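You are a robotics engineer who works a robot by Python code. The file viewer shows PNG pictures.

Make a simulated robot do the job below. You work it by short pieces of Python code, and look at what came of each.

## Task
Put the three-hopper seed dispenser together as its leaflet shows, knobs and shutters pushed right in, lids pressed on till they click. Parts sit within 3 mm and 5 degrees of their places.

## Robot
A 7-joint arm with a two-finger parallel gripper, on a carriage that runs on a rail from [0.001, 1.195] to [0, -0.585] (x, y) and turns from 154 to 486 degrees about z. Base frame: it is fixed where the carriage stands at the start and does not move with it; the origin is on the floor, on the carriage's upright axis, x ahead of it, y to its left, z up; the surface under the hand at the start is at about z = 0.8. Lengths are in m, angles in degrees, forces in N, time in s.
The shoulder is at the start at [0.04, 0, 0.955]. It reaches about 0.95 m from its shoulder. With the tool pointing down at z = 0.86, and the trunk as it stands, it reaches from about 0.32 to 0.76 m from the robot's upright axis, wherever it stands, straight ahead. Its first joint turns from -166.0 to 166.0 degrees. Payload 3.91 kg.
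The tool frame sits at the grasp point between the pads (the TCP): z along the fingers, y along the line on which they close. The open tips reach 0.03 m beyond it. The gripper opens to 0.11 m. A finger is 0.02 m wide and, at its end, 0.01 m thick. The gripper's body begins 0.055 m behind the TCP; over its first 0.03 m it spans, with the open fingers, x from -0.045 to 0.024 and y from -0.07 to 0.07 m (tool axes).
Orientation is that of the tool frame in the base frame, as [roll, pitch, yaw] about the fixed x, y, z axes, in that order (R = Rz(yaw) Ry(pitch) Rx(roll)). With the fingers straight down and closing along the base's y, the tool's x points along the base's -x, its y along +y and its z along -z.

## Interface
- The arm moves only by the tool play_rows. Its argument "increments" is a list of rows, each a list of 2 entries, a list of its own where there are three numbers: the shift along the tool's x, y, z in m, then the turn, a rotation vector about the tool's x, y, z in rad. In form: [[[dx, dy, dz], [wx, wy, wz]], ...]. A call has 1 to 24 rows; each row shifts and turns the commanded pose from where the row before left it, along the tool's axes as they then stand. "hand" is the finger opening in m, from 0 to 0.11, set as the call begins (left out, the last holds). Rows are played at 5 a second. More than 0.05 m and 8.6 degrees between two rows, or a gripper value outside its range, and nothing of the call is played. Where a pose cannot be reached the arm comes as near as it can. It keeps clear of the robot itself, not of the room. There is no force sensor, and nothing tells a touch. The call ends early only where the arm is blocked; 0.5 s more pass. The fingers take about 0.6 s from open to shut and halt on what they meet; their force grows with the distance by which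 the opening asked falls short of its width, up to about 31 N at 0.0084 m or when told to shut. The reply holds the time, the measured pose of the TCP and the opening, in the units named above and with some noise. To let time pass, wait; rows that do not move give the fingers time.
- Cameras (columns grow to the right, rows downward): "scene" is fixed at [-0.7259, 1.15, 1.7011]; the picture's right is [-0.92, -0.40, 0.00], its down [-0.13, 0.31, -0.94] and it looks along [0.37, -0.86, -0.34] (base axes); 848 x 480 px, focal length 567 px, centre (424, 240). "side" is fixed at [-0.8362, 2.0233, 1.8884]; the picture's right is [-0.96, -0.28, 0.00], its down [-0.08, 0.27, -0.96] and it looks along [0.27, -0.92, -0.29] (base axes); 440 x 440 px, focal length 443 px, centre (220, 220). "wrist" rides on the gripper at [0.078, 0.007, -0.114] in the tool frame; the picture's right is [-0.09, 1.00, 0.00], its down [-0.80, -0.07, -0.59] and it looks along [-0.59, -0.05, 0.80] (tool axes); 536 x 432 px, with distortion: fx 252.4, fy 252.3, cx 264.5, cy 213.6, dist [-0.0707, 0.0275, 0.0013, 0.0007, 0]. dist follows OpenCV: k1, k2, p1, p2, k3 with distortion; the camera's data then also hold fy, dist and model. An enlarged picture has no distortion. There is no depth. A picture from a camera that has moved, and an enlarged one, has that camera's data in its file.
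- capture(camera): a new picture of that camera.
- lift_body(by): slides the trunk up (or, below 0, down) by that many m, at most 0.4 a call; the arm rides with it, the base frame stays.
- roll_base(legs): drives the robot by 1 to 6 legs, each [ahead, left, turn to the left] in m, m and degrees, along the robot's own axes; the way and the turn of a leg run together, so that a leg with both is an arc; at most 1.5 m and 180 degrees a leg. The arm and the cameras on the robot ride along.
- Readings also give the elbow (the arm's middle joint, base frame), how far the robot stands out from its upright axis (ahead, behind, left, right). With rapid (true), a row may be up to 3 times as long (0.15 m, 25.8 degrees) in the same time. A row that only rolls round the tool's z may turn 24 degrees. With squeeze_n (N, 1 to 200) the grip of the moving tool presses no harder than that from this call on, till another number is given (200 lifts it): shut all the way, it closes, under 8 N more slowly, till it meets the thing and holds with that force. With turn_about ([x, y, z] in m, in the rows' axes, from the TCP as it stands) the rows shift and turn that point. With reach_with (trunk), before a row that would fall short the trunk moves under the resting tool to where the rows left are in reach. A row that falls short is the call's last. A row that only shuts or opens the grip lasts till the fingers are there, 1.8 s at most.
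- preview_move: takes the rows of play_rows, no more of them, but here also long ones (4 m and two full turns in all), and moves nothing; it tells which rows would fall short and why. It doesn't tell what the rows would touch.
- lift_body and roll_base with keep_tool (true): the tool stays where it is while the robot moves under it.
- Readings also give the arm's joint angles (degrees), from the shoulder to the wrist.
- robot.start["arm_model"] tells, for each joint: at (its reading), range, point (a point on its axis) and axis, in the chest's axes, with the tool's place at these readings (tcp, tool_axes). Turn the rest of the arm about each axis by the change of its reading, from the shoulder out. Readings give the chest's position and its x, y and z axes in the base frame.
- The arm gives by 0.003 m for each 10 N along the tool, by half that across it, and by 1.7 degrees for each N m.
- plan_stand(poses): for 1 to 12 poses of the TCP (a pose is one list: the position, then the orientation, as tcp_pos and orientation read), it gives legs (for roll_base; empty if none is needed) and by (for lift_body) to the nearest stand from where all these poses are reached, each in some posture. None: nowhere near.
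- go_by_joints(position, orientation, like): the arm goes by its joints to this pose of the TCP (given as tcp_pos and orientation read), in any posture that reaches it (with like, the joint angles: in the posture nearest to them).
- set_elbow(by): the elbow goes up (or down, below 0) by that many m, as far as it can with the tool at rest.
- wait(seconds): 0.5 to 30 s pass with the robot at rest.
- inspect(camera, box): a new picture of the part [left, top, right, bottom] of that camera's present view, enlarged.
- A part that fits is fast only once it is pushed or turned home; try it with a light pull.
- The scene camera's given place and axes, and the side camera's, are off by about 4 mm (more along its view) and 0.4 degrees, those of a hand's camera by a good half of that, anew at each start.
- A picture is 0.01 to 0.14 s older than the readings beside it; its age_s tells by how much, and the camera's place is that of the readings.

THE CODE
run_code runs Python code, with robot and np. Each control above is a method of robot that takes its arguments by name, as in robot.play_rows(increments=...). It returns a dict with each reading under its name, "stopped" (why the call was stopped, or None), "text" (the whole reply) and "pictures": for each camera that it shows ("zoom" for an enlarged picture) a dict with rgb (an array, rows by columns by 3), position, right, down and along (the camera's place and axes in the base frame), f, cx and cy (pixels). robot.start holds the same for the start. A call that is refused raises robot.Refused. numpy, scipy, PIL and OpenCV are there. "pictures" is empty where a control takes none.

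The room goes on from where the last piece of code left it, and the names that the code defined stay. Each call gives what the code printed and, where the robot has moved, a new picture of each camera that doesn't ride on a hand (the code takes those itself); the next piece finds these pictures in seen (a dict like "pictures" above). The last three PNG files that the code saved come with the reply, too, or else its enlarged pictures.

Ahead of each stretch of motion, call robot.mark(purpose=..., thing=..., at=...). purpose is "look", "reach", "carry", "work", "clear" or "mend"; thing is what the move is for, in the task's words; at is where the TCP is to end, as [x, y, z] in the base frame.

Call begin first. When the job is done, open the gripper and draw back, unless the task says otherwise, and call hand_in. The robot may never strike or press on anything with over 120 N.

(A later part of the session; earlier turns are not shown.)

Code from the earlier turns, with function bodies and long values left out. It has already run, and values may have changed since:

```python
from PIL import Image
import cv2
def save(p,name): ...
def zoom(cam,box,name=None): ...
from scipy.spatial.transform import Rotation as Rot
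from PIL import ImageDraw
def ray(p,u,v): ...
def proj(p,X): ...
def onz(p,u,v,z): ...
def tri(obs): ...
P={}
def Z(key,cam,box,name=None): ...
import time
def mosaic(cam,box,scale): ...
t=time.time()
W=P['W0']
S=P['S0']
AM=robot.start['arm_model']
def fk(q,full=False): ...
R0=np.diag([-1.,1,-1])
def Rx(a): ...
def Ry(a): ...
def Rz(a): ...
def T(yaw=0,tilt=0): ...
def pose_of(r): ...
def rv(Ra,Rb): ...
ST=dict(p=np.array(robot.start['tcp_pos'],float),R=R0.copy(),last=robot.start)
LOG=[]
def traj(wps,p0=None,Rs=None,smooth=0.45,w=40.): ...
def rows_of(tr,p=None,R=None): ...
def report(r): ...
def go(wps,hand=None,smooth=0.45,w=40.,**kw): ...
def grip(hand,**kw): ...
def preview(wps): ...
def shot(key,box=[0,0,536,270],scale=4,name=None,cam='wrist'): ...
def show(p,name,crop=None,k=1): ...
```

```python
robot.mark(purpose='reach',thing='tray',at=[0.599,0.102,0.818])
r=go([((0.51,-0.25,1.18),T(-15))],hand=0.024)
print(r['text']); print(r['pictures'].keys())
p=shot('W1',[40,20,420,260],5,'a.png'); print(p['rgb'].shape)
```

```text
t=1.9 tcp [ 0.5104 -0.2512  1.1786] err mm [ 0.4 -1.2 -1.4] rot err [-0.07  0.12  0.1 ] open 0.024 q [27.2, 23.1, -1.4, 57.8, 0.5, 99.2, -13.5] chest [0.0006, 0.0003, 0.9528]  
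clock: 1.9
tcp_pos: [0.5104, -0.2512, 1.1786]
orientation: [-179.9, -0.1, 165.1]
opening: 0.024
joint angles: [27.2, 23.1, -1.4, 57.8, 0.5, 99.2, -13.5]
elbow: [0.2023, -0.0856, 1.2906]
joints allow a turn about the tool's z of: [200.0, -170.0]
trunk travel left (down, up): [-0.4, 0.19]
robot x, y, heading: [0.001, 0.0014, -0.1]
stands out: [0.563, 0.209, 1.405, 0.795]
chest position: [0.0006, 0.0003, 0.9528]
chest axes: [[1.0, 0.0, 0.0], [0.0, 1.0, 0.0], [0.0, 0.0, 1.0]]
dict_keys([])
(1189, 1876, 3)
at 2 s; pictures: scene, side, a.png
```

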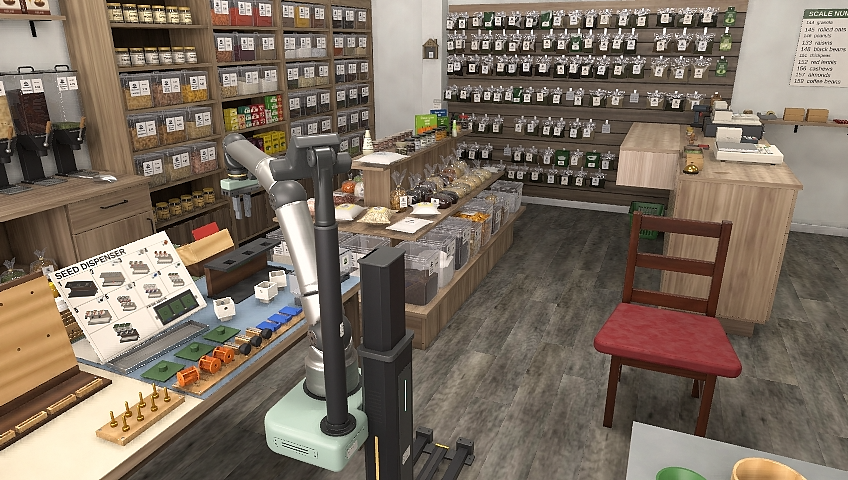

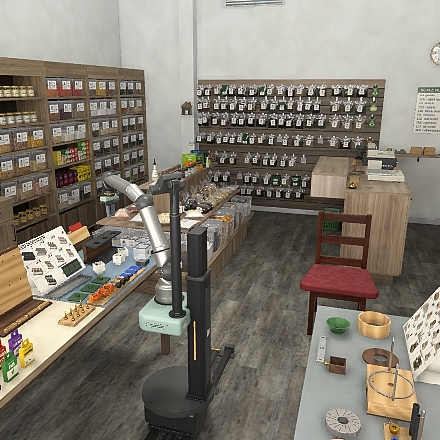

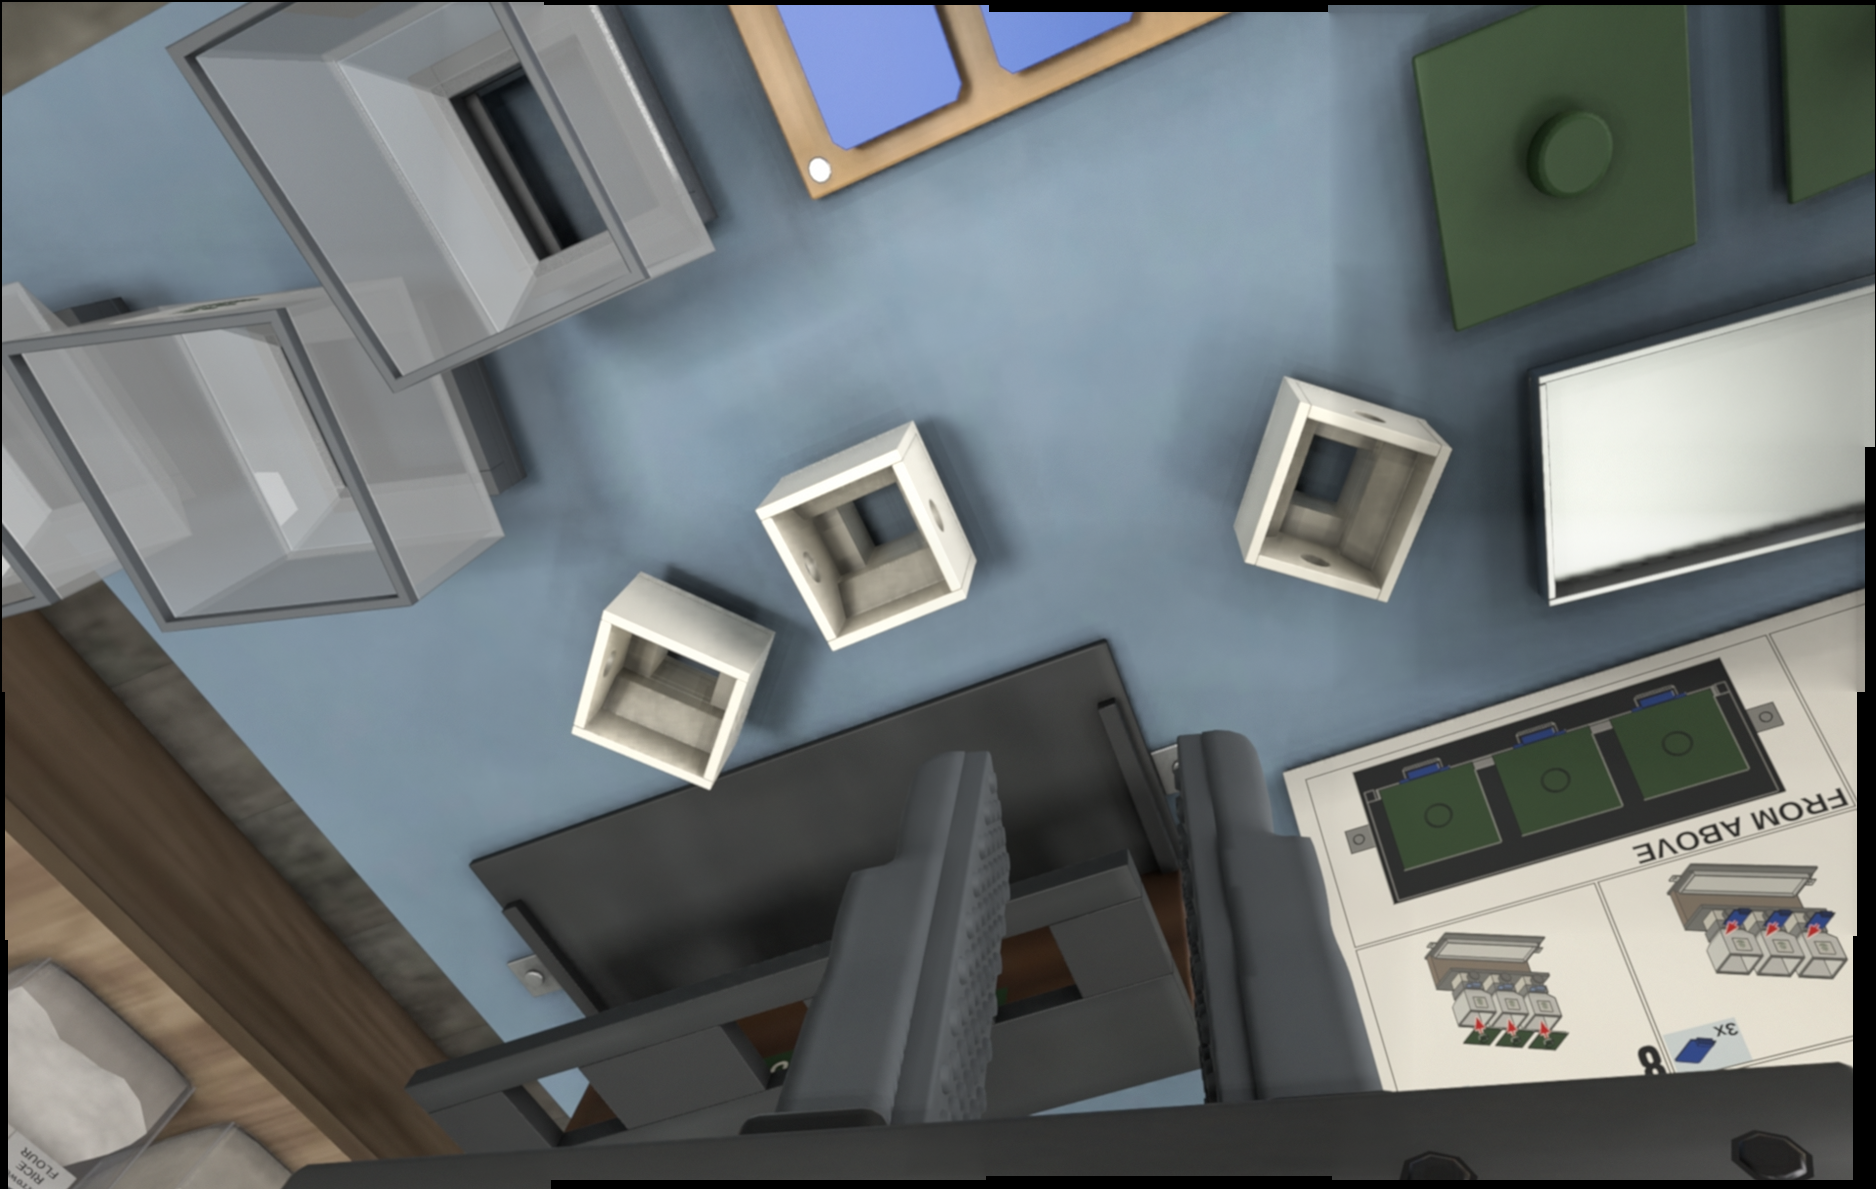

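View /workdir/runs/start0/a.png

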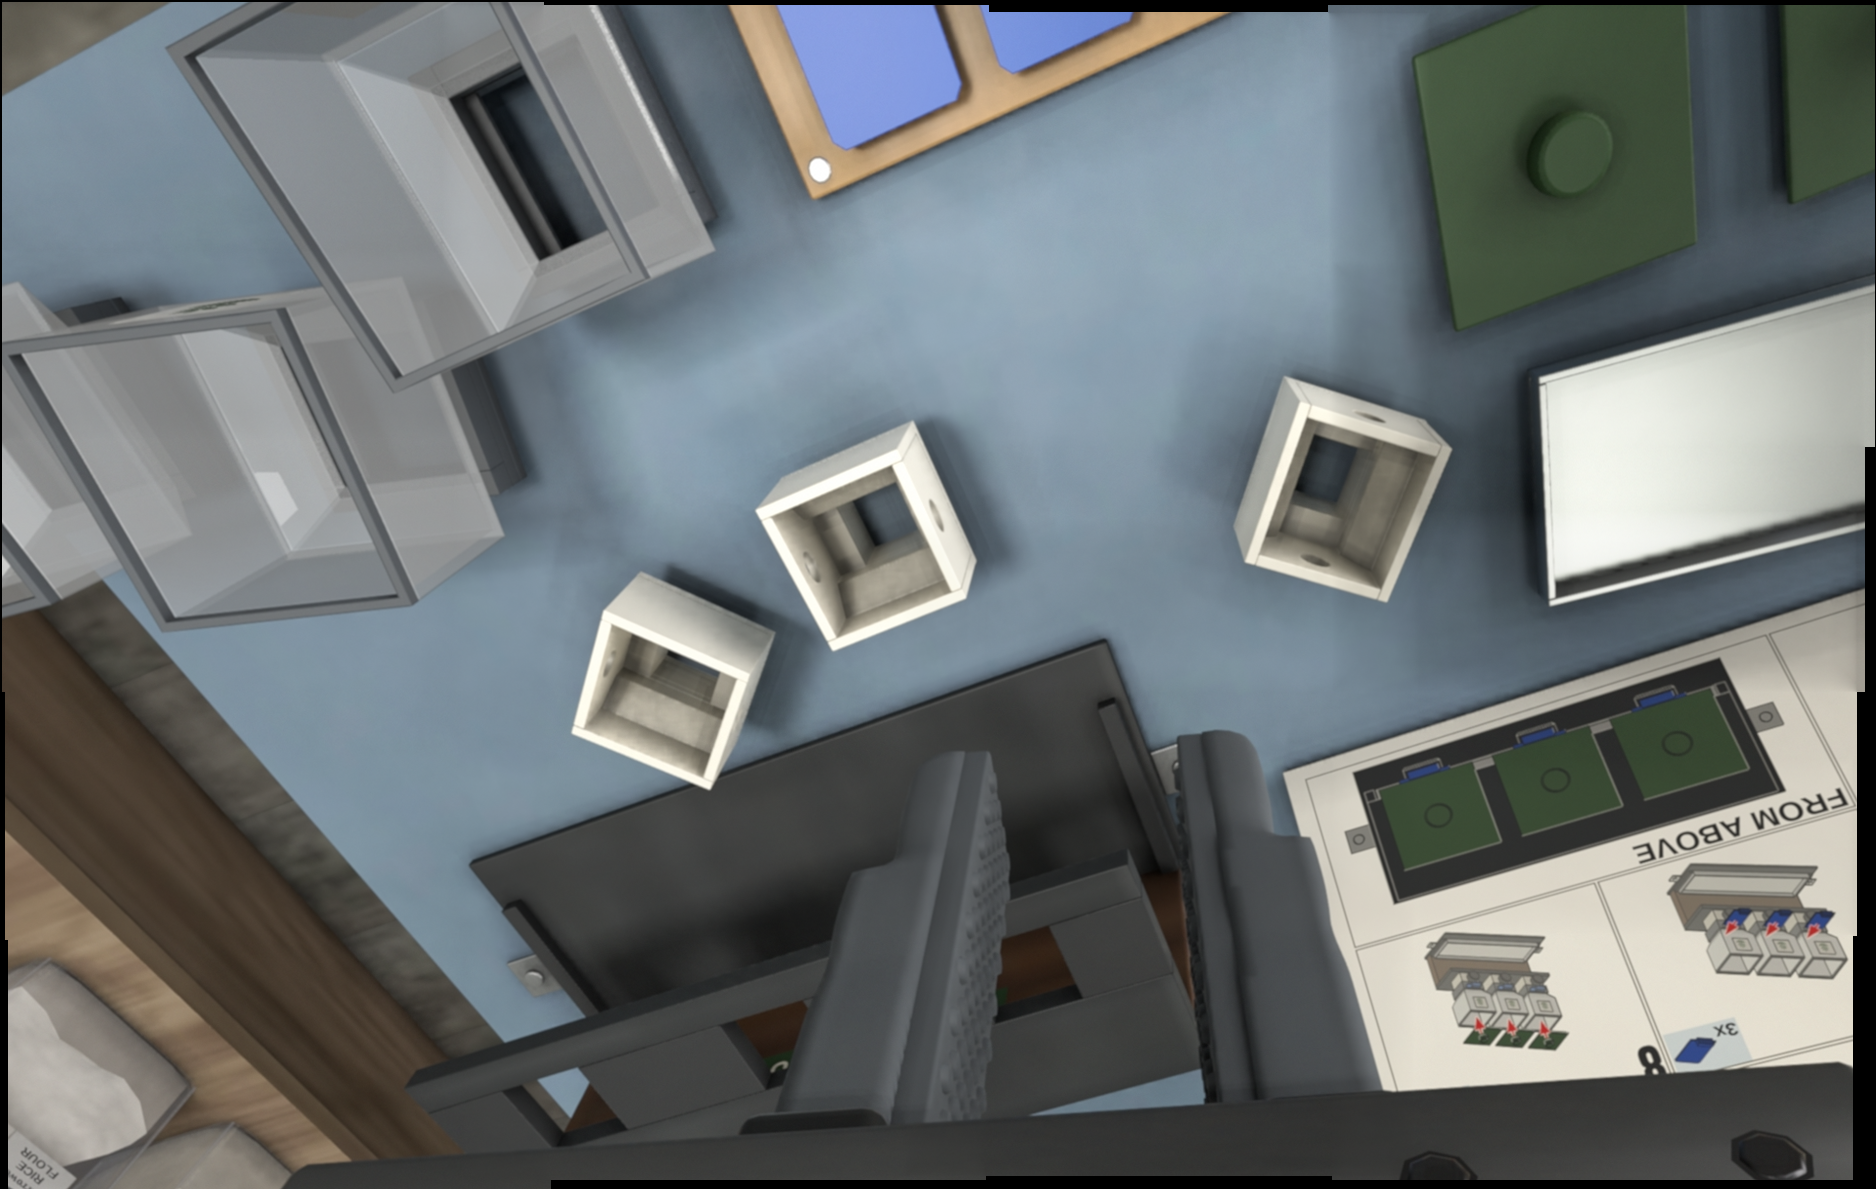

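```python
Z('s_grip1','scene',[175,135,316,225],'a.png')
Z('d_grip1','side',[78,170,151,243],'b.png')
p=shot('W1leaf',[305,140,420,215],6); show(np.ascontiguousarray(p['rgb'][::-1,::-1]),'c.png',k=2)
```

```text
at 2 s; pictures: a.png, b.png, c.png
```

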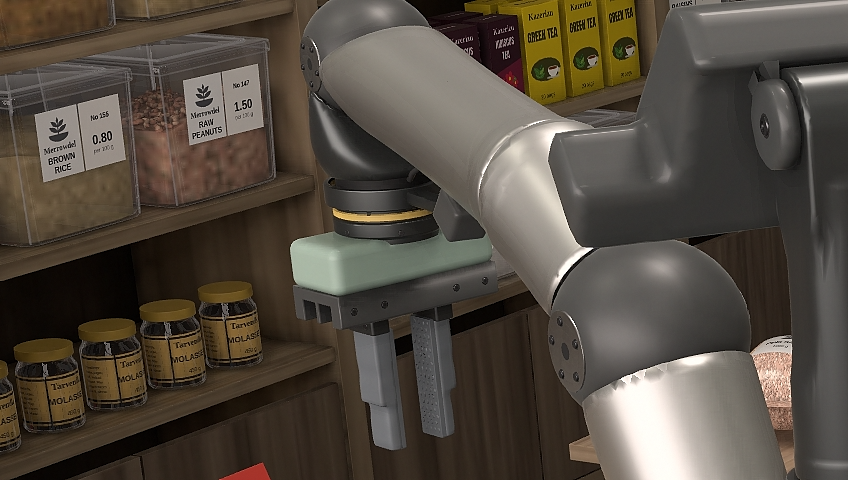

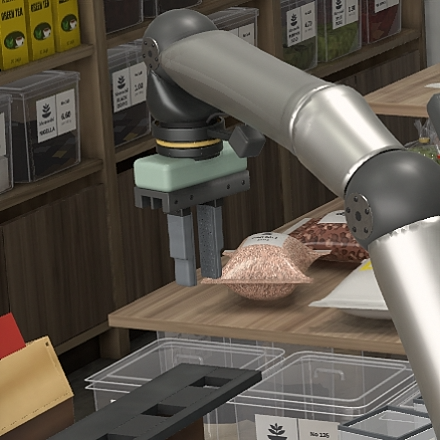

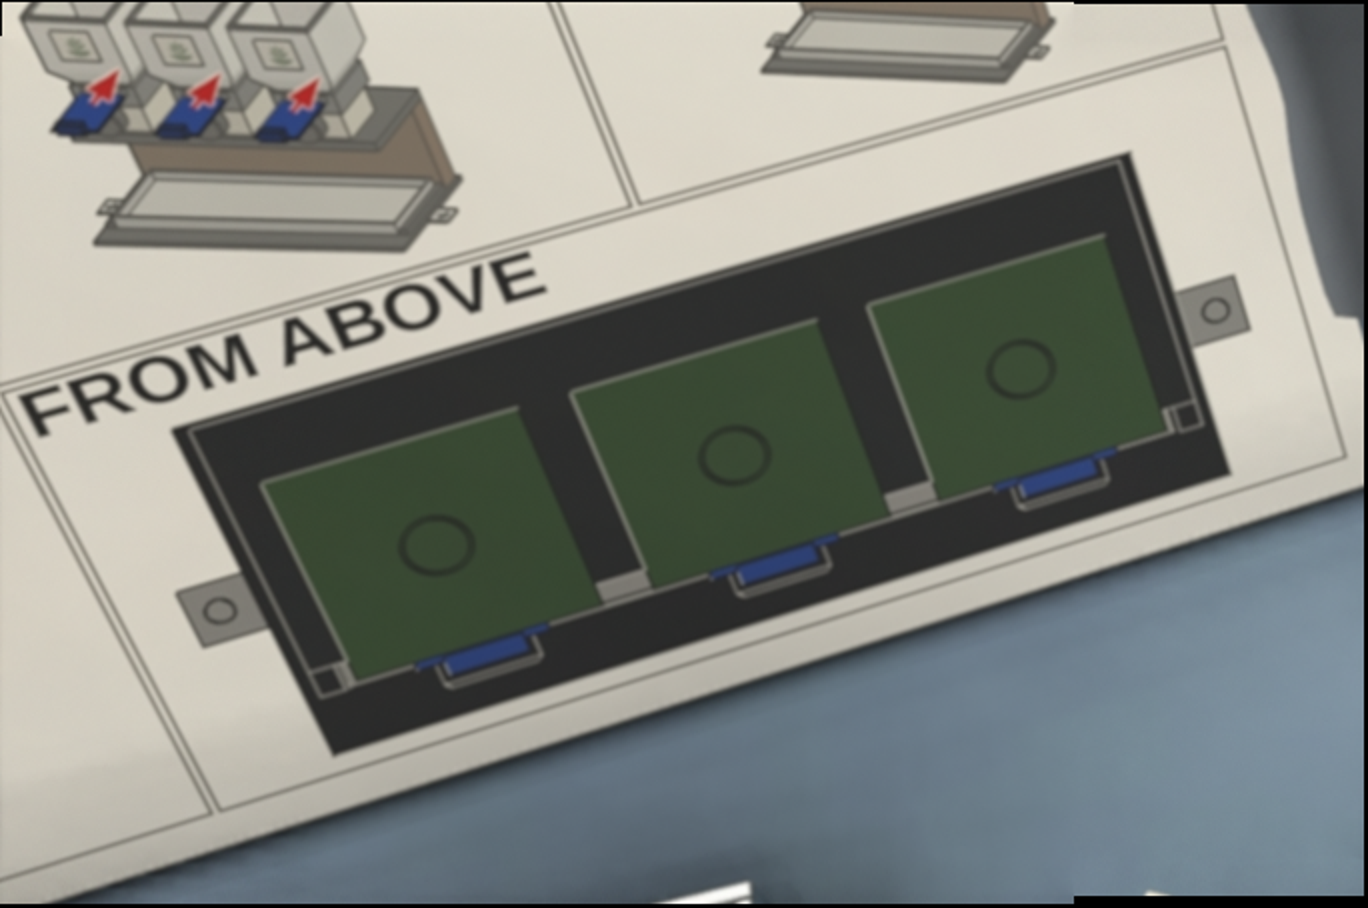

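```python
im=cv2.imread('c.png')
src=np.float32([(172,428),(1131,152),(1230,474),(334,756)])
L,D=332,142;k=4
dst=np.float32([(30,15),(30+L,15),(30+L,15+D),(30,15+D)])*k
Hm=cv2.getPerspectiveTransform(src,dst)
out=cv2.warpPerspective(im,Hm,((L+60)*k,(D+30)*k),flags=cv2.INTER_CUBIC)
out=(255*(out/255.)**0.6).astype(np.uint8)
cv2.imwrite('a.png',out)
W1=P['W1']
def gam(p,g=0.55): return (255*(p['rgb']/255.)**g).astype(np.uint8)
show(gam(W1),'b.png',crop=(380,800,860,1189),k=3)
show(gam(W1),'c.png',crop=(940,600,1300,1130),k=2.5)
```

```text
at 2 s; pictures: a.png, b.png, c.png
```

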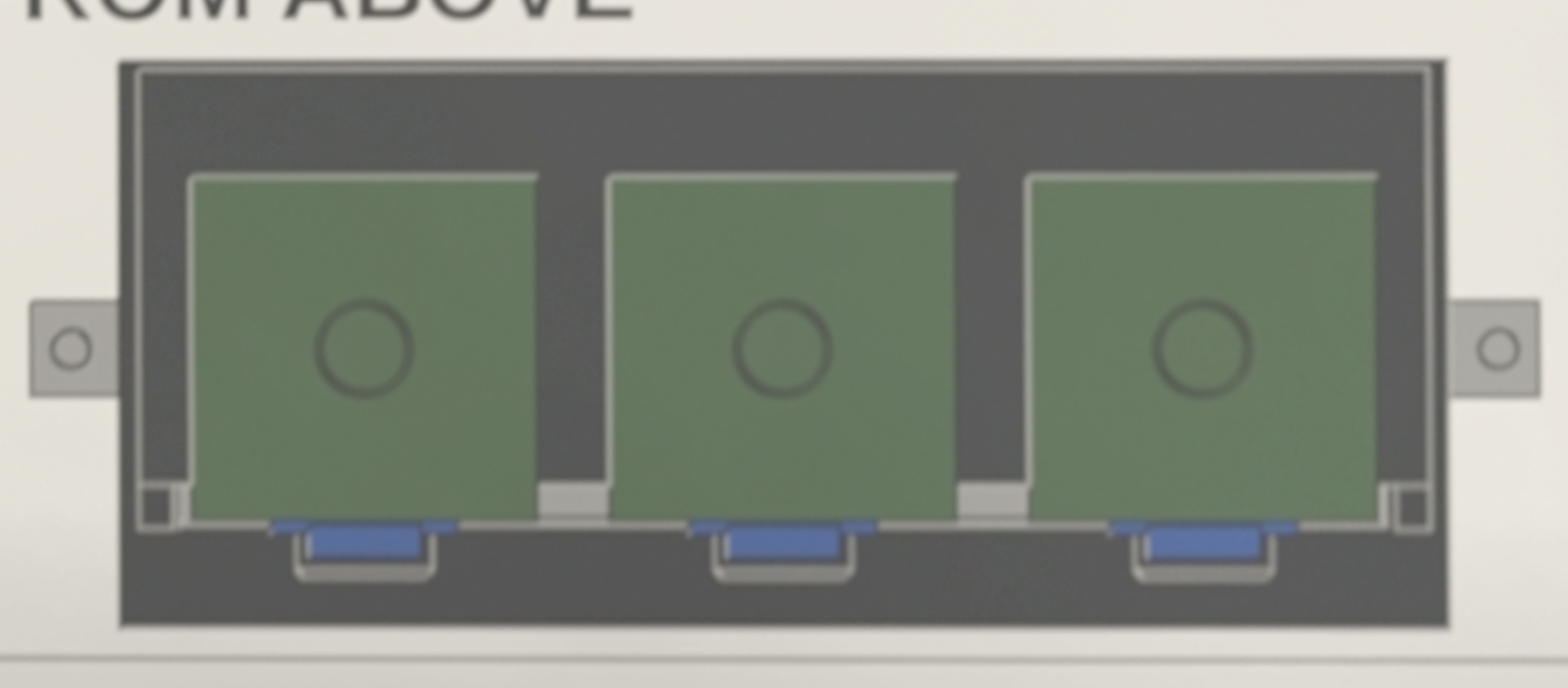

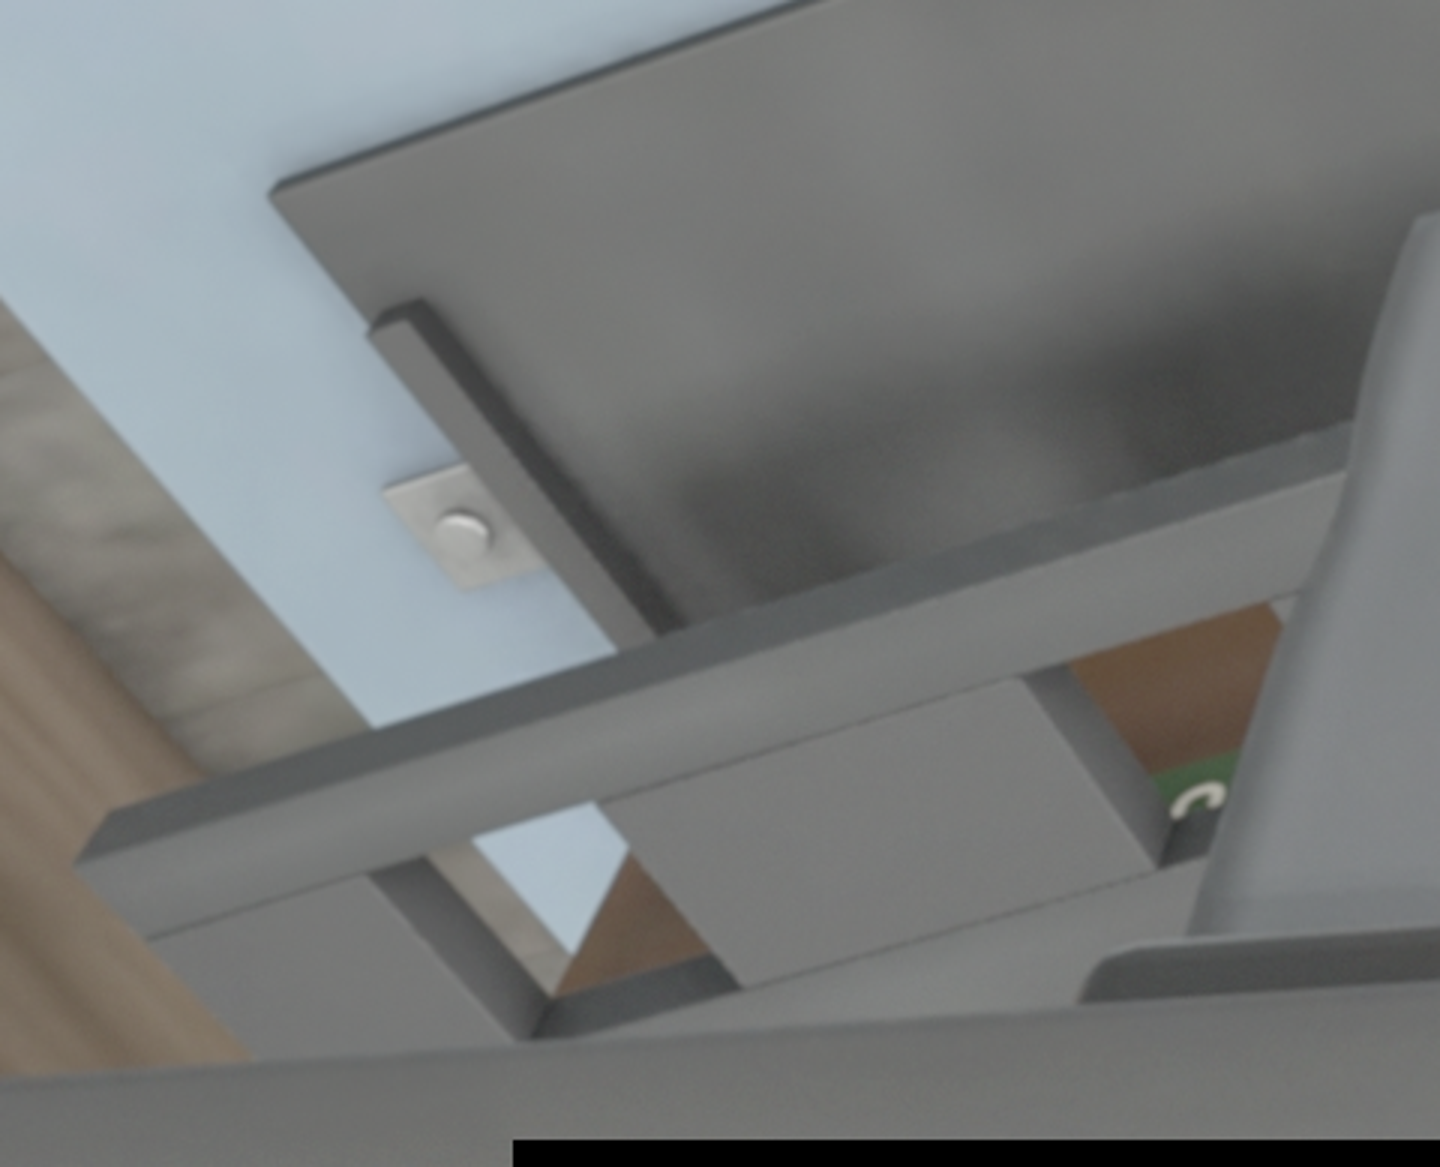

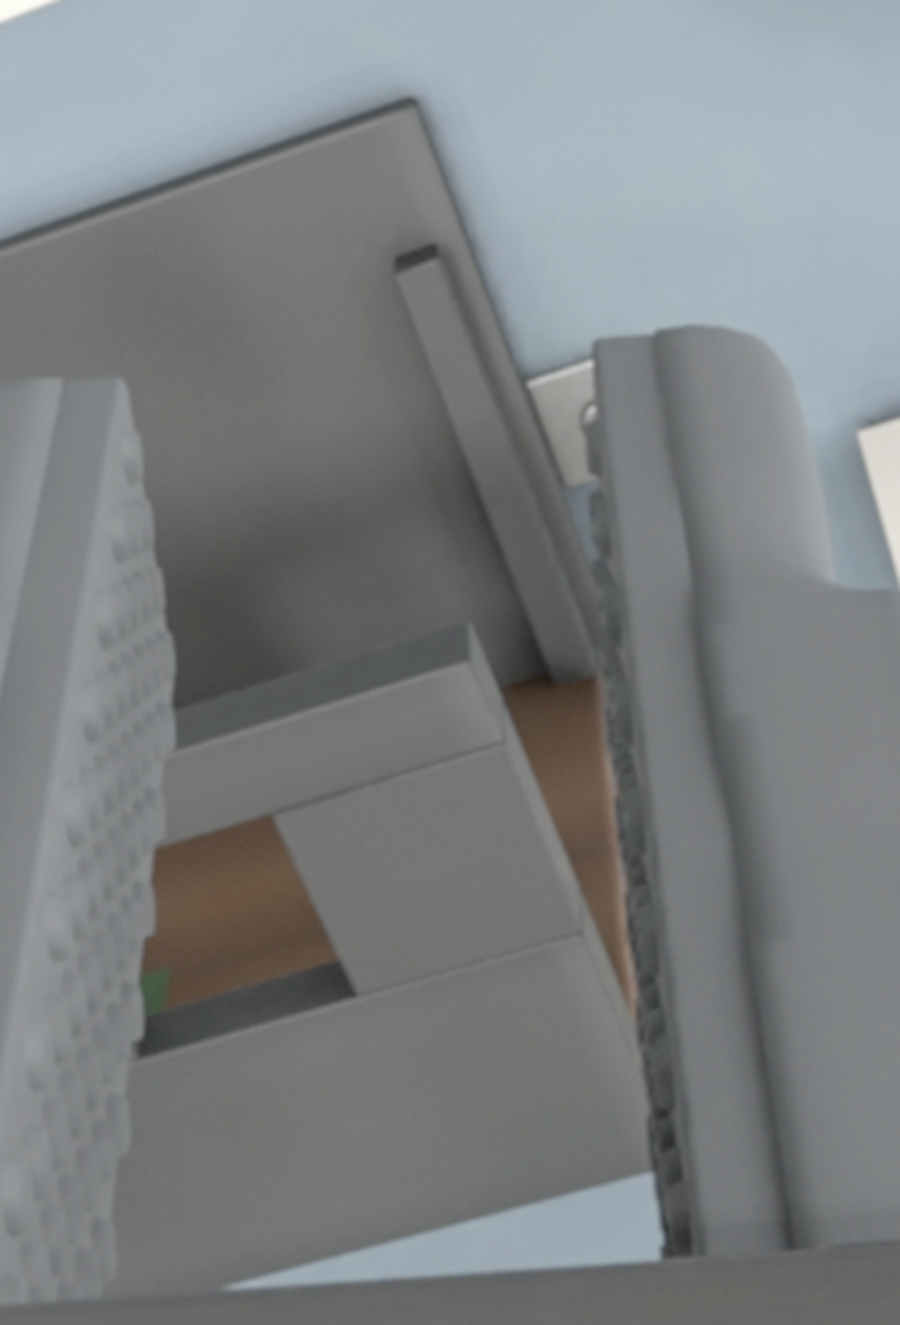

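```python
def cam_R(p): return np.array([p['right'],p['down'],p['along']]).T
for k in ('W0','W1'):
    p=P[k];print(p['Rt'].T@(p['position']-p['tcp']),(p['Rt'].T@cam_R(p)).ravel())
show(P['S0'],'a.png',crop=(720,250,1220,600),k=3)
show(P['W1'],'b.png',crop=(550,400,1000,800),k=3)
show(P['W1'],'c.png',crop=(1200,340,1650,640),k=3)
```

```text
[ 0.078   0.0065 -0.1134] [-0.0875 -0.8014 -0.5917  0.9961 -0.0704 -0.0519 -0.     -0.594   0.8045]
[ 0.0774  0.0078 -0.1139] [-0.0882 -0.8006 -0.5927  0.9962 -0.0712 -0.052  -0.0006 -0.5951  0.8037]
at 2 s; pictures: a.png, b.png, c.png
```

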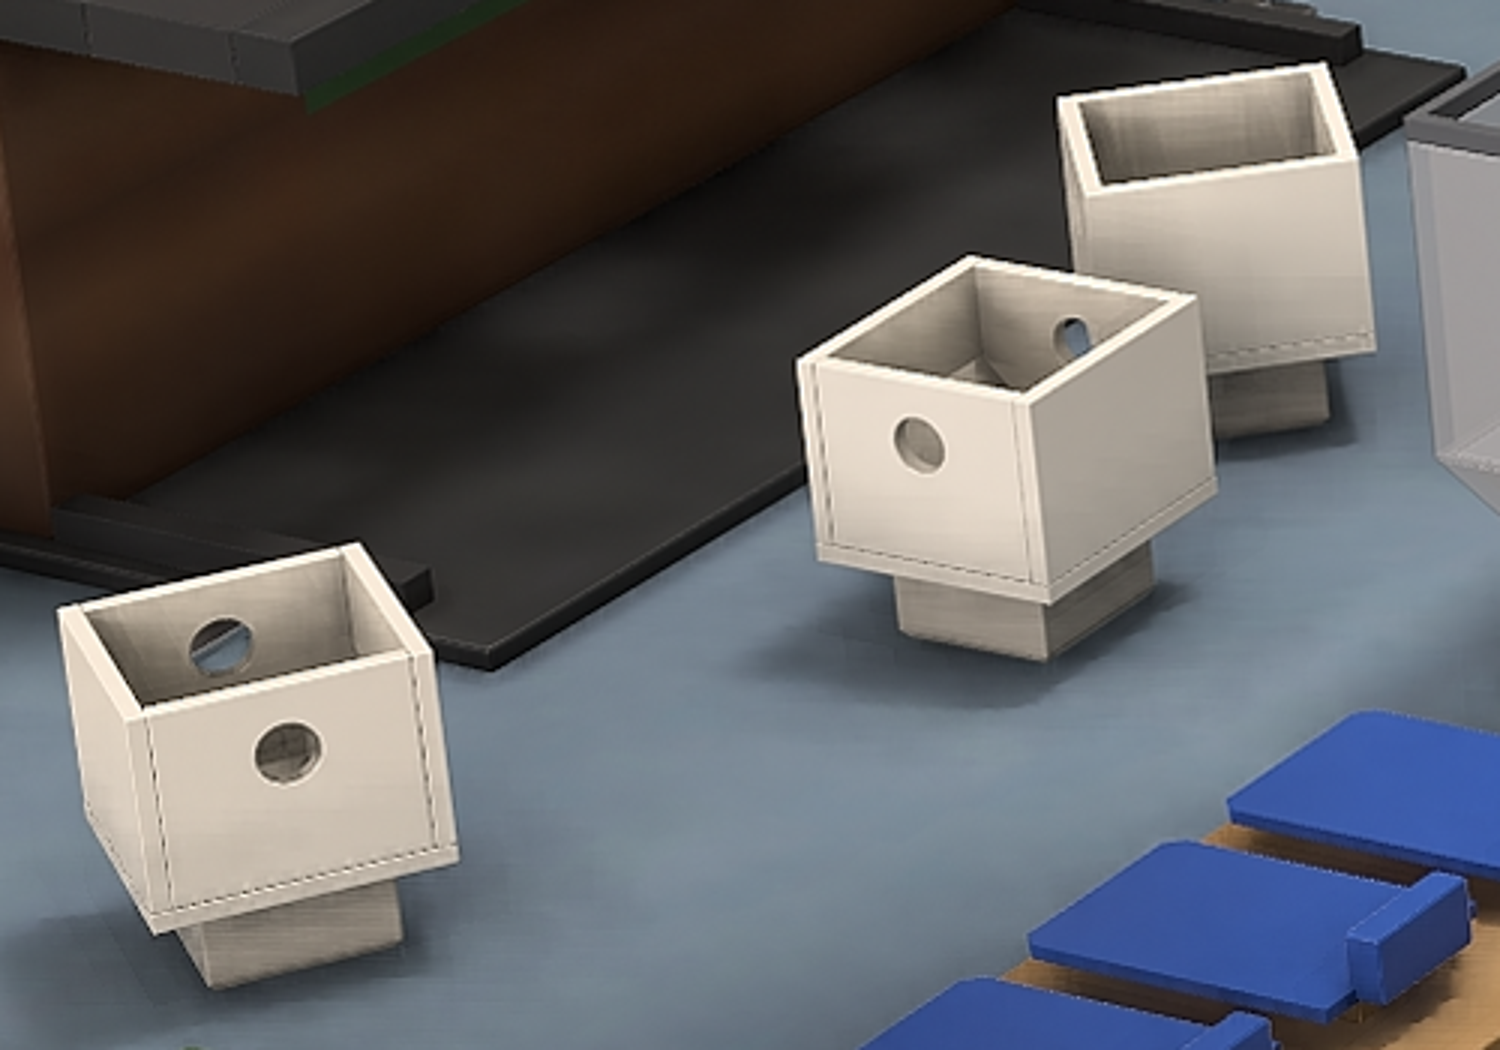

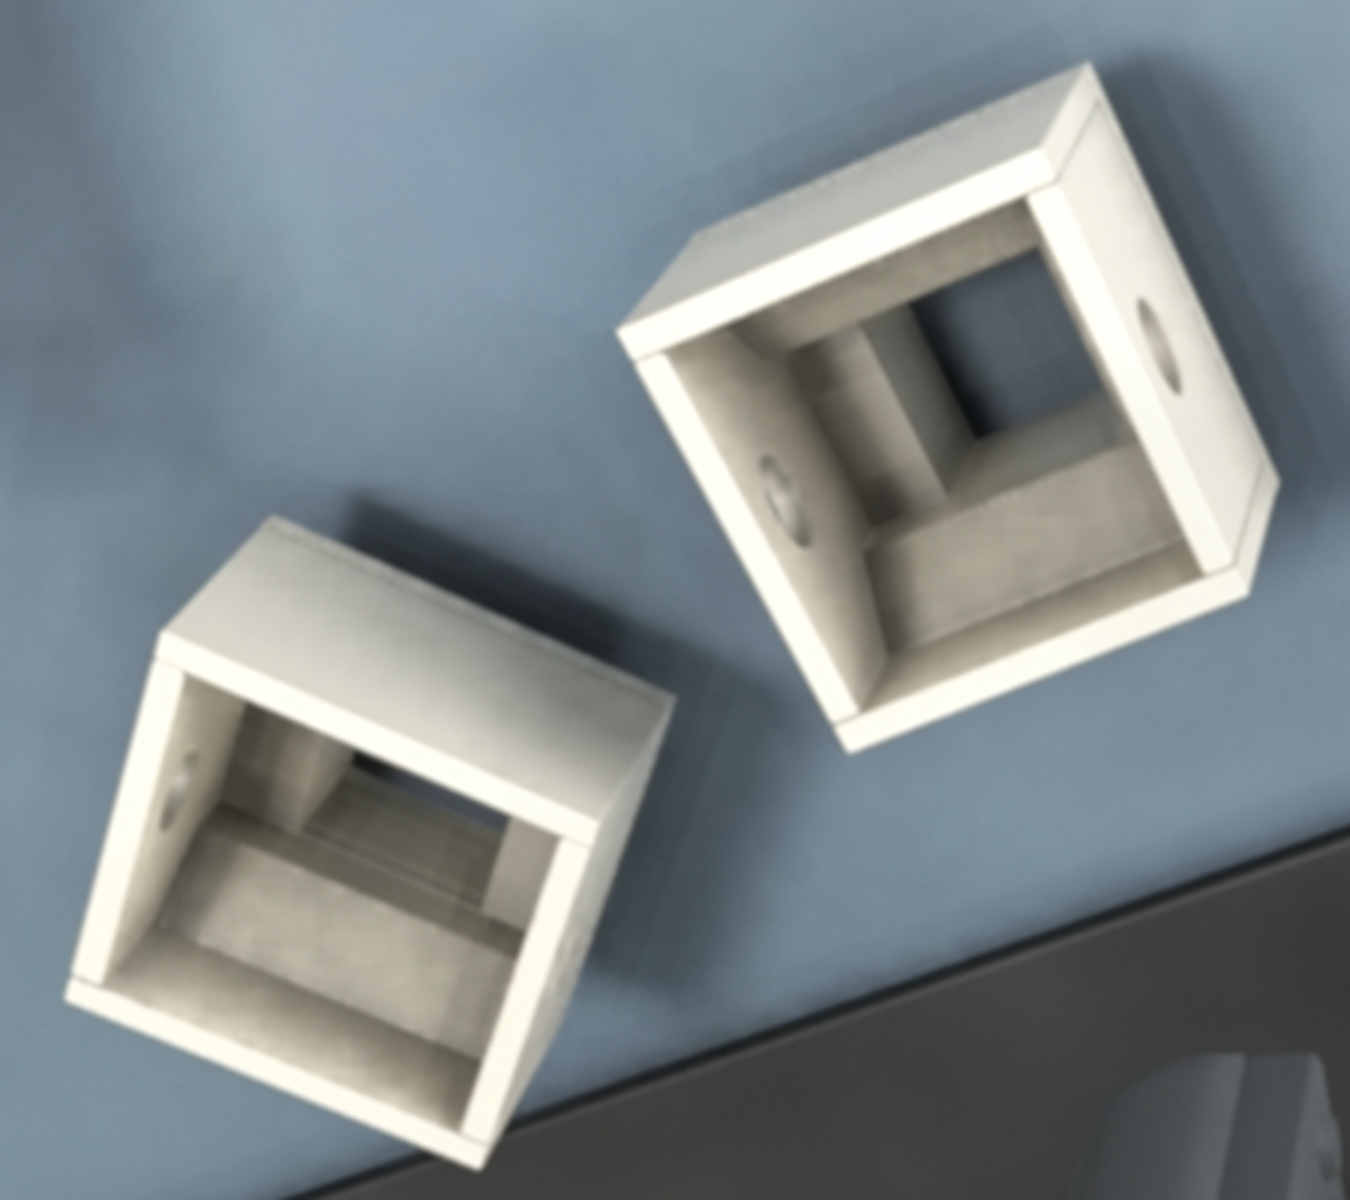

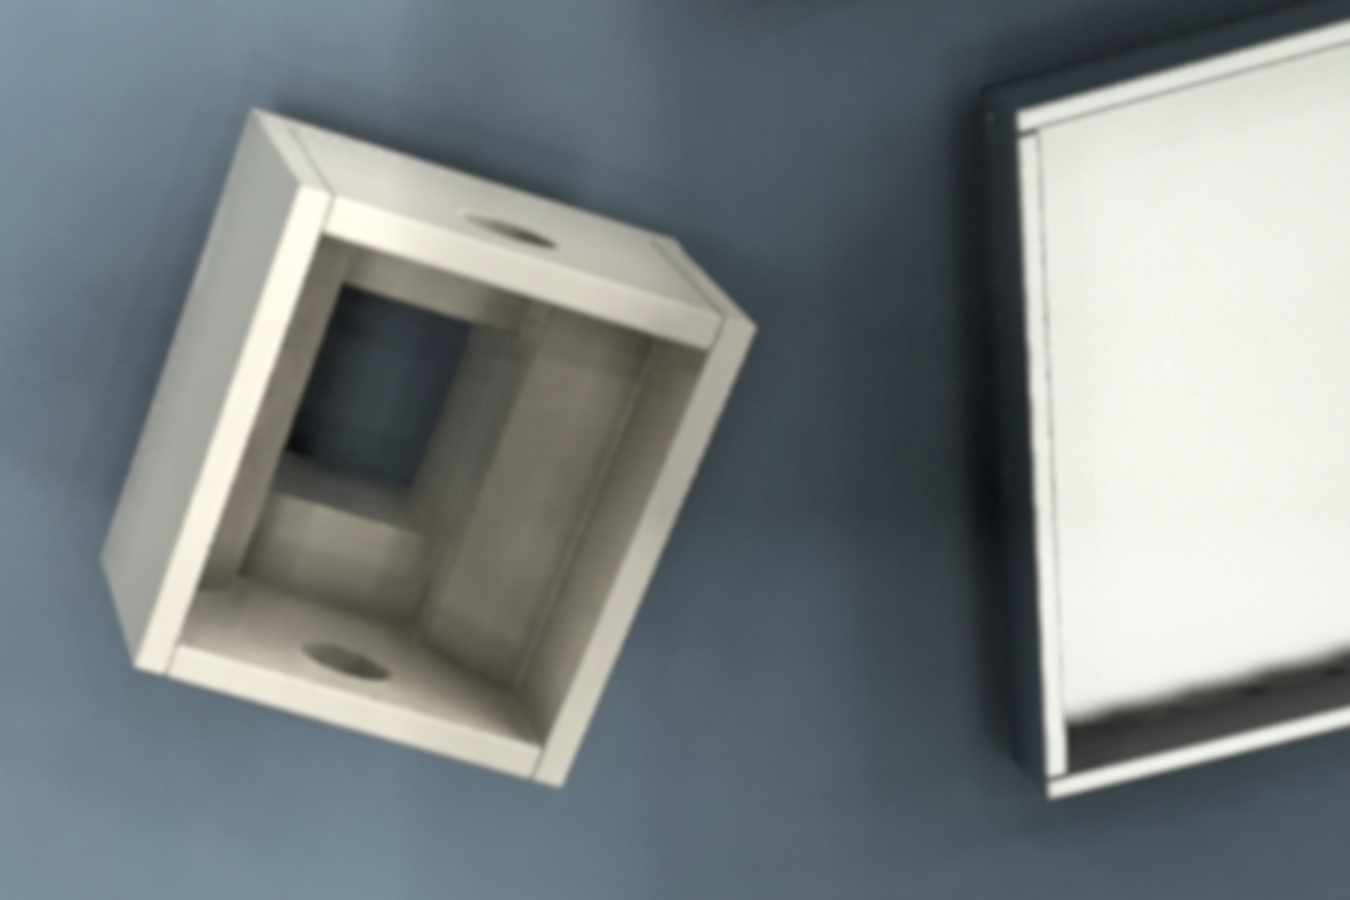

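```python
from scipy.optimize import least_squares
from scipy.ndimage import map_coordinates, gaussian_filter
V={}
for c in ('wrist','scene','side'):
    for a in ('tx','ty','tz','rx','ry','rz'): V[c+'.'+a]=0.
P['S0']['cam']='scene'
CT=np.array([0.078,0.0065,-0.1134]); CR=P['W0']['Rt'].T@cam_R(P['W0']); CR=Rot.from_matrix(CR).as_matrix()
def tool_from_cam(p):
    Rt=Rot.from_matrix(cam_R(p)@CR.T).as_matrix(); return p['position']-Rt@CT,Rt
def camera(k,V=V):
    p=P[k];c=p['cam'];R=cam_R(p)
    t=np.array([V[c+'.t'+a]+V.get(k+'.t'+a,0) for a in 'xyz']);r=np.array([V[c+'.r'+a]+V.get(k+'.r'+a,0) for a in 'xyz'])
    return p['position']+R@t, R@Rot.from_rotvec(np.radians(r)).as_matrix()
def CAM(k):
    o,R=camera(k);p=dict(P[k]);p.update(position=o,right=R[:,0],down=R[:,1],along=R[:,2]);return p
def pj(k,X,V=V):
    o,R=camera(k,V);Y=(np.atleast_2d(X)-o)@R;p=P[k]
    return np.c_[p['cx']+p['f']*Y[:,0]/Y[:,2],p['cy']+p['f']*Y[:,1]/Y[:,2]]
def rect(x0,x1,y0,y1,z):
    c=[(x0,y0,z),(x1,y0,z),(x1,y1,z),(x0,y1,z)];return [(c[i],c[(i+1)%4]) for i in range(4)]
def verts(x0,x1,y0,y1,z0,z1): return [((x,y,z0),(x,y,z1)) for x in(x0,x1) for y in (y0,y1)]
def circ(c,ax,r,n=24,ph=0):
    a=np.radians(ph)+np.arange(n+1)*2*np.pi/n;u,v={'x':(1,2),'y':(0,2),'z':(0,1)}[ax]
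    pts=np.tile(np.array(c,float),(n+1,1));pts[:,u]+=r*np.cos(a);pts[:,v]+=r*np.sin(a)
    return [(pts[i],pts[i+1]) for i in range(n)]
MODELS={};OBJ={}
def add(name,typ,x,y,z,yaw=0,pitch=0,roll=0):
    OBJ[name]=typ
    for a,v in zip(('x','y','z','yaw','pitch','roll'),(x,y,z,yaw,pitch,roll)): V[name+'.'+a]=float(v)
def opose(n,V=V): return np.array([V[n+'.x'],V[n+'.y'],V[n+'.z']]),Rot.from_euler('xyz',[V[n+'.roll'],V[n+'.pitch'],V[n+'.yaw']],degrees=True).as_matrix()
def oedges(n,V=V):
    E=np.array(MODELS[OBJ[n]](V)[0],float);t,R=opose(n,V);return E@R.T+t
def hits(o,X,t,R,boxes,eps=0.0003):
    ol=(o-t)@R;d=(X-o)@R;bad=np.zeros(len(X),bool);d=np.where(np.abs(d)<1e-12,1e-12,d)
    for b in boxes:
        b=np.array(b,float);lo=b[0::2]+eps;hi=b[1::2]-eps
        a=(lo-ol)/d;c=(hi-ol)/d;t0=np.minimum(a,c).max(1);t1=np.maximum(a,c).min(1)
        bad|=(t0<t1)&(t0<1)&(t1>0)
    return bad
def gripboxes(op):
    h=op/2;B=[(-0.03,0.026,-0.072,0.072,-0.105,-0.054)]
    for s in (1,-1):
        for (w,z0,z1) in ((0.0115,-0.001,0.031),(0.0165,-0.056,0.003)):
            y=sorted((s*(h-0.001),s*(h+w)));B.append((-0.0115,0.0115,y[0],y[1],z0,z1))
    return B
def samples(k,n,step=7,occ=()):
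    E=oedges(n);o,Rc=camera(k);p=P[k];idx=[];ts=[]
    for i,(a,b) in enumerate(E):
        if min((a-o)@Rc[:,2],(b-o)@Rc[:,2])<0.02: continue
        uv=pj(k,[a,b]);Lp=np.linalg.norm(uv[1]-uv[0]);m=int(min(max(1,Lp/step),60))
        if Lp<1.5: continue
        for t in (np.arange(m)+0.5)/m:
            if m>3 and min(t,1-t)*Lp<4: continue
            idx.append(i);ts.append(t)
    idx=np.array(idx,int);ts=np.array(ts)
    if not len(idx): return idx,ts
    X=E[idx,0]*(1-ts[:,None])+E[idx,1]*ts[:,None]
    bad=np.zeros(len(X),bool)
    for m in set([n,*occ]):
        bad|=hits(o,X,*opose(m),MODELS[OBJ[m]](V)[1])
    if 'open' in p:
        tt=tool_from_cam(p) if p['cam']=='wrist' else (p['tcp'],p['Rt'])
        bad|=hits(o,X,*tt,gripboxes(p['open']),eps=0)
    uv=pj(k,X);h,w=p['rgb'].shape[:2]
    bad|=(uv[:,0]<16)|(uv[:,1]<16)|(uv[:,0]>w-16)|(uv[:,1]>h-16)
    for (l,t,r,b) in p.get('mask',[]): bad|=(uv[:,0]>l)&(uv[:,0]<r)&(uv[:,1]>t)&(uv[:,1]<b)
    return idx[~bad],ts[~bad]
SM={}
def smooth_img(k):
    if k not in SM or SM[k][0] is not P[k]['rgb']:
        if len(SM)>12: SM.pop(next(iter(SM)))
        SM[k]=(P[k]['rgb'],cv2.GaussianBlur(P[k]['rgb'].astype(np.float32),(0,0),0.8))
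    return SM[k][1]
def match(k,n,rad,occ=(),thr=1.5):
    idx,ts=samples(k,n,occ=occ)
    if not len(idx): return None
    E=oedges(n);X=E[idx,0]*(1-ts[:,None])+E[idx,1]*ts[:,None]
    uv=pj(k,X);tg=pj(k,X+1e-3*(E[idx,1]-E[idx,0]))-uv;tg/=np.linalg.norm(tg,axis=1)[:,None];nr=np.c_[-tg[:,1],tg[:,0]]
    s=np.arange(-rad-1,rad+1.01,0.5);I=smooth_img(k);prof=0
    for a in (-2,0,2):
        q=uv[:,None]+s[None,:,None]*nr[:,None]+a*tg[:,None]-0.5
        prof=prof+np.stack([map_coordinates(I[...,c],[q[...,1],q[...,0]],order=1,mode='nearest') for c in range(3)],-1)/3
    g=np.linalg.norm(prof[:,2:]-prof[:,:-2],axis=2)/np.sqrt(3);s=s[1:-1]
    pk=np.zeros_like(g,bool);pk[:,1:-1]=(g[:,1:-1]>=g[:,:-2])&(g[:,1:-1]>g[:,2:])
    sc=np.where(pk&(g>thr),np.sqrt(g)*np.exp(-s**2/(2*(0.6*rad)**2)),0);j=sc.argmax(1);ok=sc.max(1)>0;j=np.clip(j,1,len(s)-2);ar=np.arange(len(j))
    den=g[ar,j-1]-2*g[ar,j]+g[ar,j+1];off=s[j]+np.where(den<0,0.25*(g[ar,j-1]-g[ar,j+1])/np.minimum(den,-1e-9),0)
    wt=np.clip(g[ar,j]/6,0.3,1)
    return dict(k=k,n=n,idx=idx[ok],ts=ts[ok],uv=(uv+off[:,None]*nr)[ok],nr=nr[ok],w=wt[ok])
def fit(pairs,free,rads=(6,4,2.5),prior={},occ=(),quiet=False,extra=None):
    """free: {name:sigma}; prior means default to the present values"""
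    names=list(free);sig=np.array([free[a] for a in names]);mu=np.array([prior.get(a,V[a] if a in V else 0.) for a in names])
    for a in names: V.setdefault(a,0.)
    for rad in rads:
        M=[m for m in (match(k,n,rad,occ) for k,n in pairs) if m is not None and len(m['idx'])]
        def res(x,parts=False):
            U=dict(V);U.update(zip(names,mu+x*sig));Ec={n:oedges(n,U) for n in set(m['n'] for m in M)};out=[]
            for m in M:
                E=Ec[m['n']];X=E[m['idx'],0]*(1-m['ts'][:,None])+E[m['idx'],1]*m['ts'][:,None]
                out.append(((pj(m['k'],X,U)-m['uv'])*m['nr']).sum(1))
            if parts: return out
            c=rad/3;r=np.concatenate(out);w=np.concatenate([m['w'] for m in M])
            r=np.sign(r)*c*np.sqrt(np.log1p((r/c)**2))*w/1.5
            return np.r_[r,x,extra(U) if extra else []]
        sol=least_squares(res,(np.array([V[a] for a in names])-mu)/sig,max_nfev=15,diff_step=None)
        V.update(zip(names,map(float,mu+sol.x*sig)))
    if not quiet:
        sd=np.sqrt(np.diag(np.linalg.inv(sol.jac.T@sol.jac)))*sig
        print('  '.join('%s=%.4f(%.4f)'%(a,V[a],s) if s<0.01 and free[a]<0.04 else '%s=%.2f(%.2f)'%(a,V[a],s) for a,s in zip(names,sd)))
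        print('  '.join('%s/%s n=%d med=%.2f'%(m['k'],m['n'],len(r),np.median(np.abs(r))) for m,r in zip(M,res(sol.x,True))))
def overlay(k,objs,name,zoomk=1,crop=None,occ=(),g=1.0,pad=40):
    im=P[k]['rgb'] if g==1 else gam(P[k],g);pts=[]
    for n in objs:
        idx,ts=samples(k,n,step=5,occ=occ);E=oedges(n)
        if len(idx): pts.append(pj(k,E[idx,0]*(1-ts[:,None])+E[idx,1]*ts[:,None]))
    pts=np.concatenate(pts)
    if crop is None: crop=(max(0,int(pts[:,0].min())-pad),max(0,int(pts[:,1].min())-pad),min(im.shape[1],int(pts[:,0].max())+pad),min(im.shape[0],int(pts[:,1].max())+pad))
    I=Image.fromarray(im).crop(crop)
    if zoomk is None: zoomk=min(4,1400/I.width,1000/I.height)
    I=I.resize((int(I.width*zoomk),int(I.height*zoomk)),Image.BICUBIC);d=ImageDraw.Draw(I)
    for u,v in (pts-crop[:2])*zoomk: d.ellipse([u-1,v-1,u+1,v+1],fill=(255,0,0))
    I.save(name);return crop,zoomk
def pose_free(n,s=0.005,a=5,which='x y z yaw'): return {n+'.'+w:(s if w in 'xyz' else a) for w in which.split()}
# models
V.update({'hs.a':0.029,'hs.b':0.029,'hs.h':0.064,'hs.h1':0.017,'hs.ai':0.025,'hs.bi':0.025,'hs.sa':0.019,'hs.sb':0.017,'hs.hz':0.049,'hs.hr':0.006})
def m_housing(V):
    a,b,h,h1,ai,bi,sa,sb,hz,hr=[V['hs.'+k] for k in 'a b h h1 ai bi sa sb hz hr'.split()]
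    E=rect(-a,a,-b,b,h)+rect(-ai,ai,-bi,bi,h)+rect(-a,a,-b,b,h1)+verts(-a,a,-b,b,h1,h)+rect(-sa,sa,-sb,sb,0)+verts(-sa,sa,-sb,sb,0,h1)+circ((a,0,hz),'x',hr,12)+circ((-a,0,hz),'x',hr,12)
    B=[(ai,a,-b,b,h1,h),(-a,-ai,-b,b,h1,h),(-a,a,bi,b,h1,h),(-a,a,-b,-bi,h1,h),(-a,a,-b,b,h1,h1+0.01),(-sa,sa,-sb,sb,0,h1+0.002)]
    return E,B
MODELS['housing']=m_housing
V.update({'st.L':0.166,'st.f':0.070,'st.zb':0.004,'st.ri':0.153,'st.ro':0.161,'st.rf':0.046,'st.zr':0.013,'st.sL':0.161,'st.sf':0.034,'st.sb':0.070,'st.zs':0.13,'st.zu':0.12,'st.ha':0.02,'st.hb':0.018,'st.p':0.105,'st.w':0.057})
def m_stand(V):
    L,f,zb,ri,ro,rf,zr,sL,sf,sb,zs,zu,ha,hb,pp,w=[V['st.'+k] for k in 'L f zb ri ro rf zr sL sf sb zs zu ha hb p w'.split()]
    E=[((-f,-L,zb),(-f,L,zb)),((-f,-L,0),(-f,L,0)),((-f,L,zb),(-rf,L,zb)),((-f,-L,zb),(-rf,-L,zb))]
    for s in(1,-1): E+=[((-rf,s*ri,zr),(w,s*ri,zr)),((-rf,s*ro,zr),(w,s*ro,zr)),((-rf,s*ri,zr),(-rf,s*ro,zr)),((-rf,s*ri,zb),(-rf,s*ro,zb)),((-rf,s*ri,zb),(w,s*ri,zb))]
    E+=rect(-sf,sb,-sL,sL,zs)+[((-sf,-sL,zu),(-sf,sL,zu)),((-sf,sL,zu),(sb,sL,zu)),((w,-ri,zb),(w,ri,zb))]
    for y in(-pp,0,pp):E+=rect(-ha,ha,y-hb,y+hb,zs)
    B=[(-f,sb,-L,L,0,zb),(-rf,w,ri,ro,0,zr),(-rf,w,-ro,-ri,0,zr),(-sf,sb,-sL,sL,zu,zs),(w,sb,-sL,sL,0,zs)]
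    return E,B
MODELS['stand']=m_stand
V.update({'tr.a':0.044,'tr.L':0.15,'tr.h':0.02,'tr.t':0.002})
def m_tray(V):
    a,L,h,t=[V['tr.'+k] for k in 'a L h t'.split()]
    E=rect(-a,a,-L,L,h)+rect(-a+t,a-t,-L+t,L-t,h)+rect(-a,a,-L,L,0)
    return E,[(-a,a,-L,L,0,t),(-a,-a+t,-L,L,0,h),(a-t,a,-L,L,0,h),(-a,a,-L,-L+t,0,h),(-a,a,L-t,L,0,h)]
MODELS['tray']=m_tray
W1=P['W1']
for n,c in dict(A=[(604,610),(749,677),(711,790),(572,733)],B=[(756,510),(898,450),(966,598),(833,651)],C=[(1300,401),(1452,448),(1388,602),(1245,562)]).items():
    X=np.array([onz(W1,*uv,0.844) for uv in c]);print(n,X.mean(0),[np.round(np.degrees(np.arctan2(*(X[(i+1)%4]-X[i])[[1,0]])),1) for i in range(4)],[np.round(np.linalg.norm(X[(i+1)%4]-X[i]),4) for i in range(4)])
print(tool_from_cam(W1)[0])
```

```text
A [ 0.5672 -0.4652  0.844 ] [np.float64(41.9), np.float64(-46.4), np.float64(-136.9), np.float64(133.2)] [np.float64(0.0582), np.float64(0.0571), np.float64(0.0586), np.float64(0.0584)]
B [ 0.5411 -0.3594  0.844 ] [np.float64(91.0), np.float64(0.9), np.float64(-88.5), np.float64(-178.9)] [np.float64(0.0584), np.float64(0.0576), np.float64(0.0582), np.float64(0.0582)]
C [ 0.5856 -0.1844  0.844 ] [np.float64(54.5), np.float64(-34.9), np.float64(-125.3), np.float64(144.8)] [np.float64(0.058), np.float64(0.058), np.float64(0.0583), np.float64(0.0583)]
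[ 0.5115 -0.2501  1.1792]
at 2 s; pictures: none, as the robot has not moved
```

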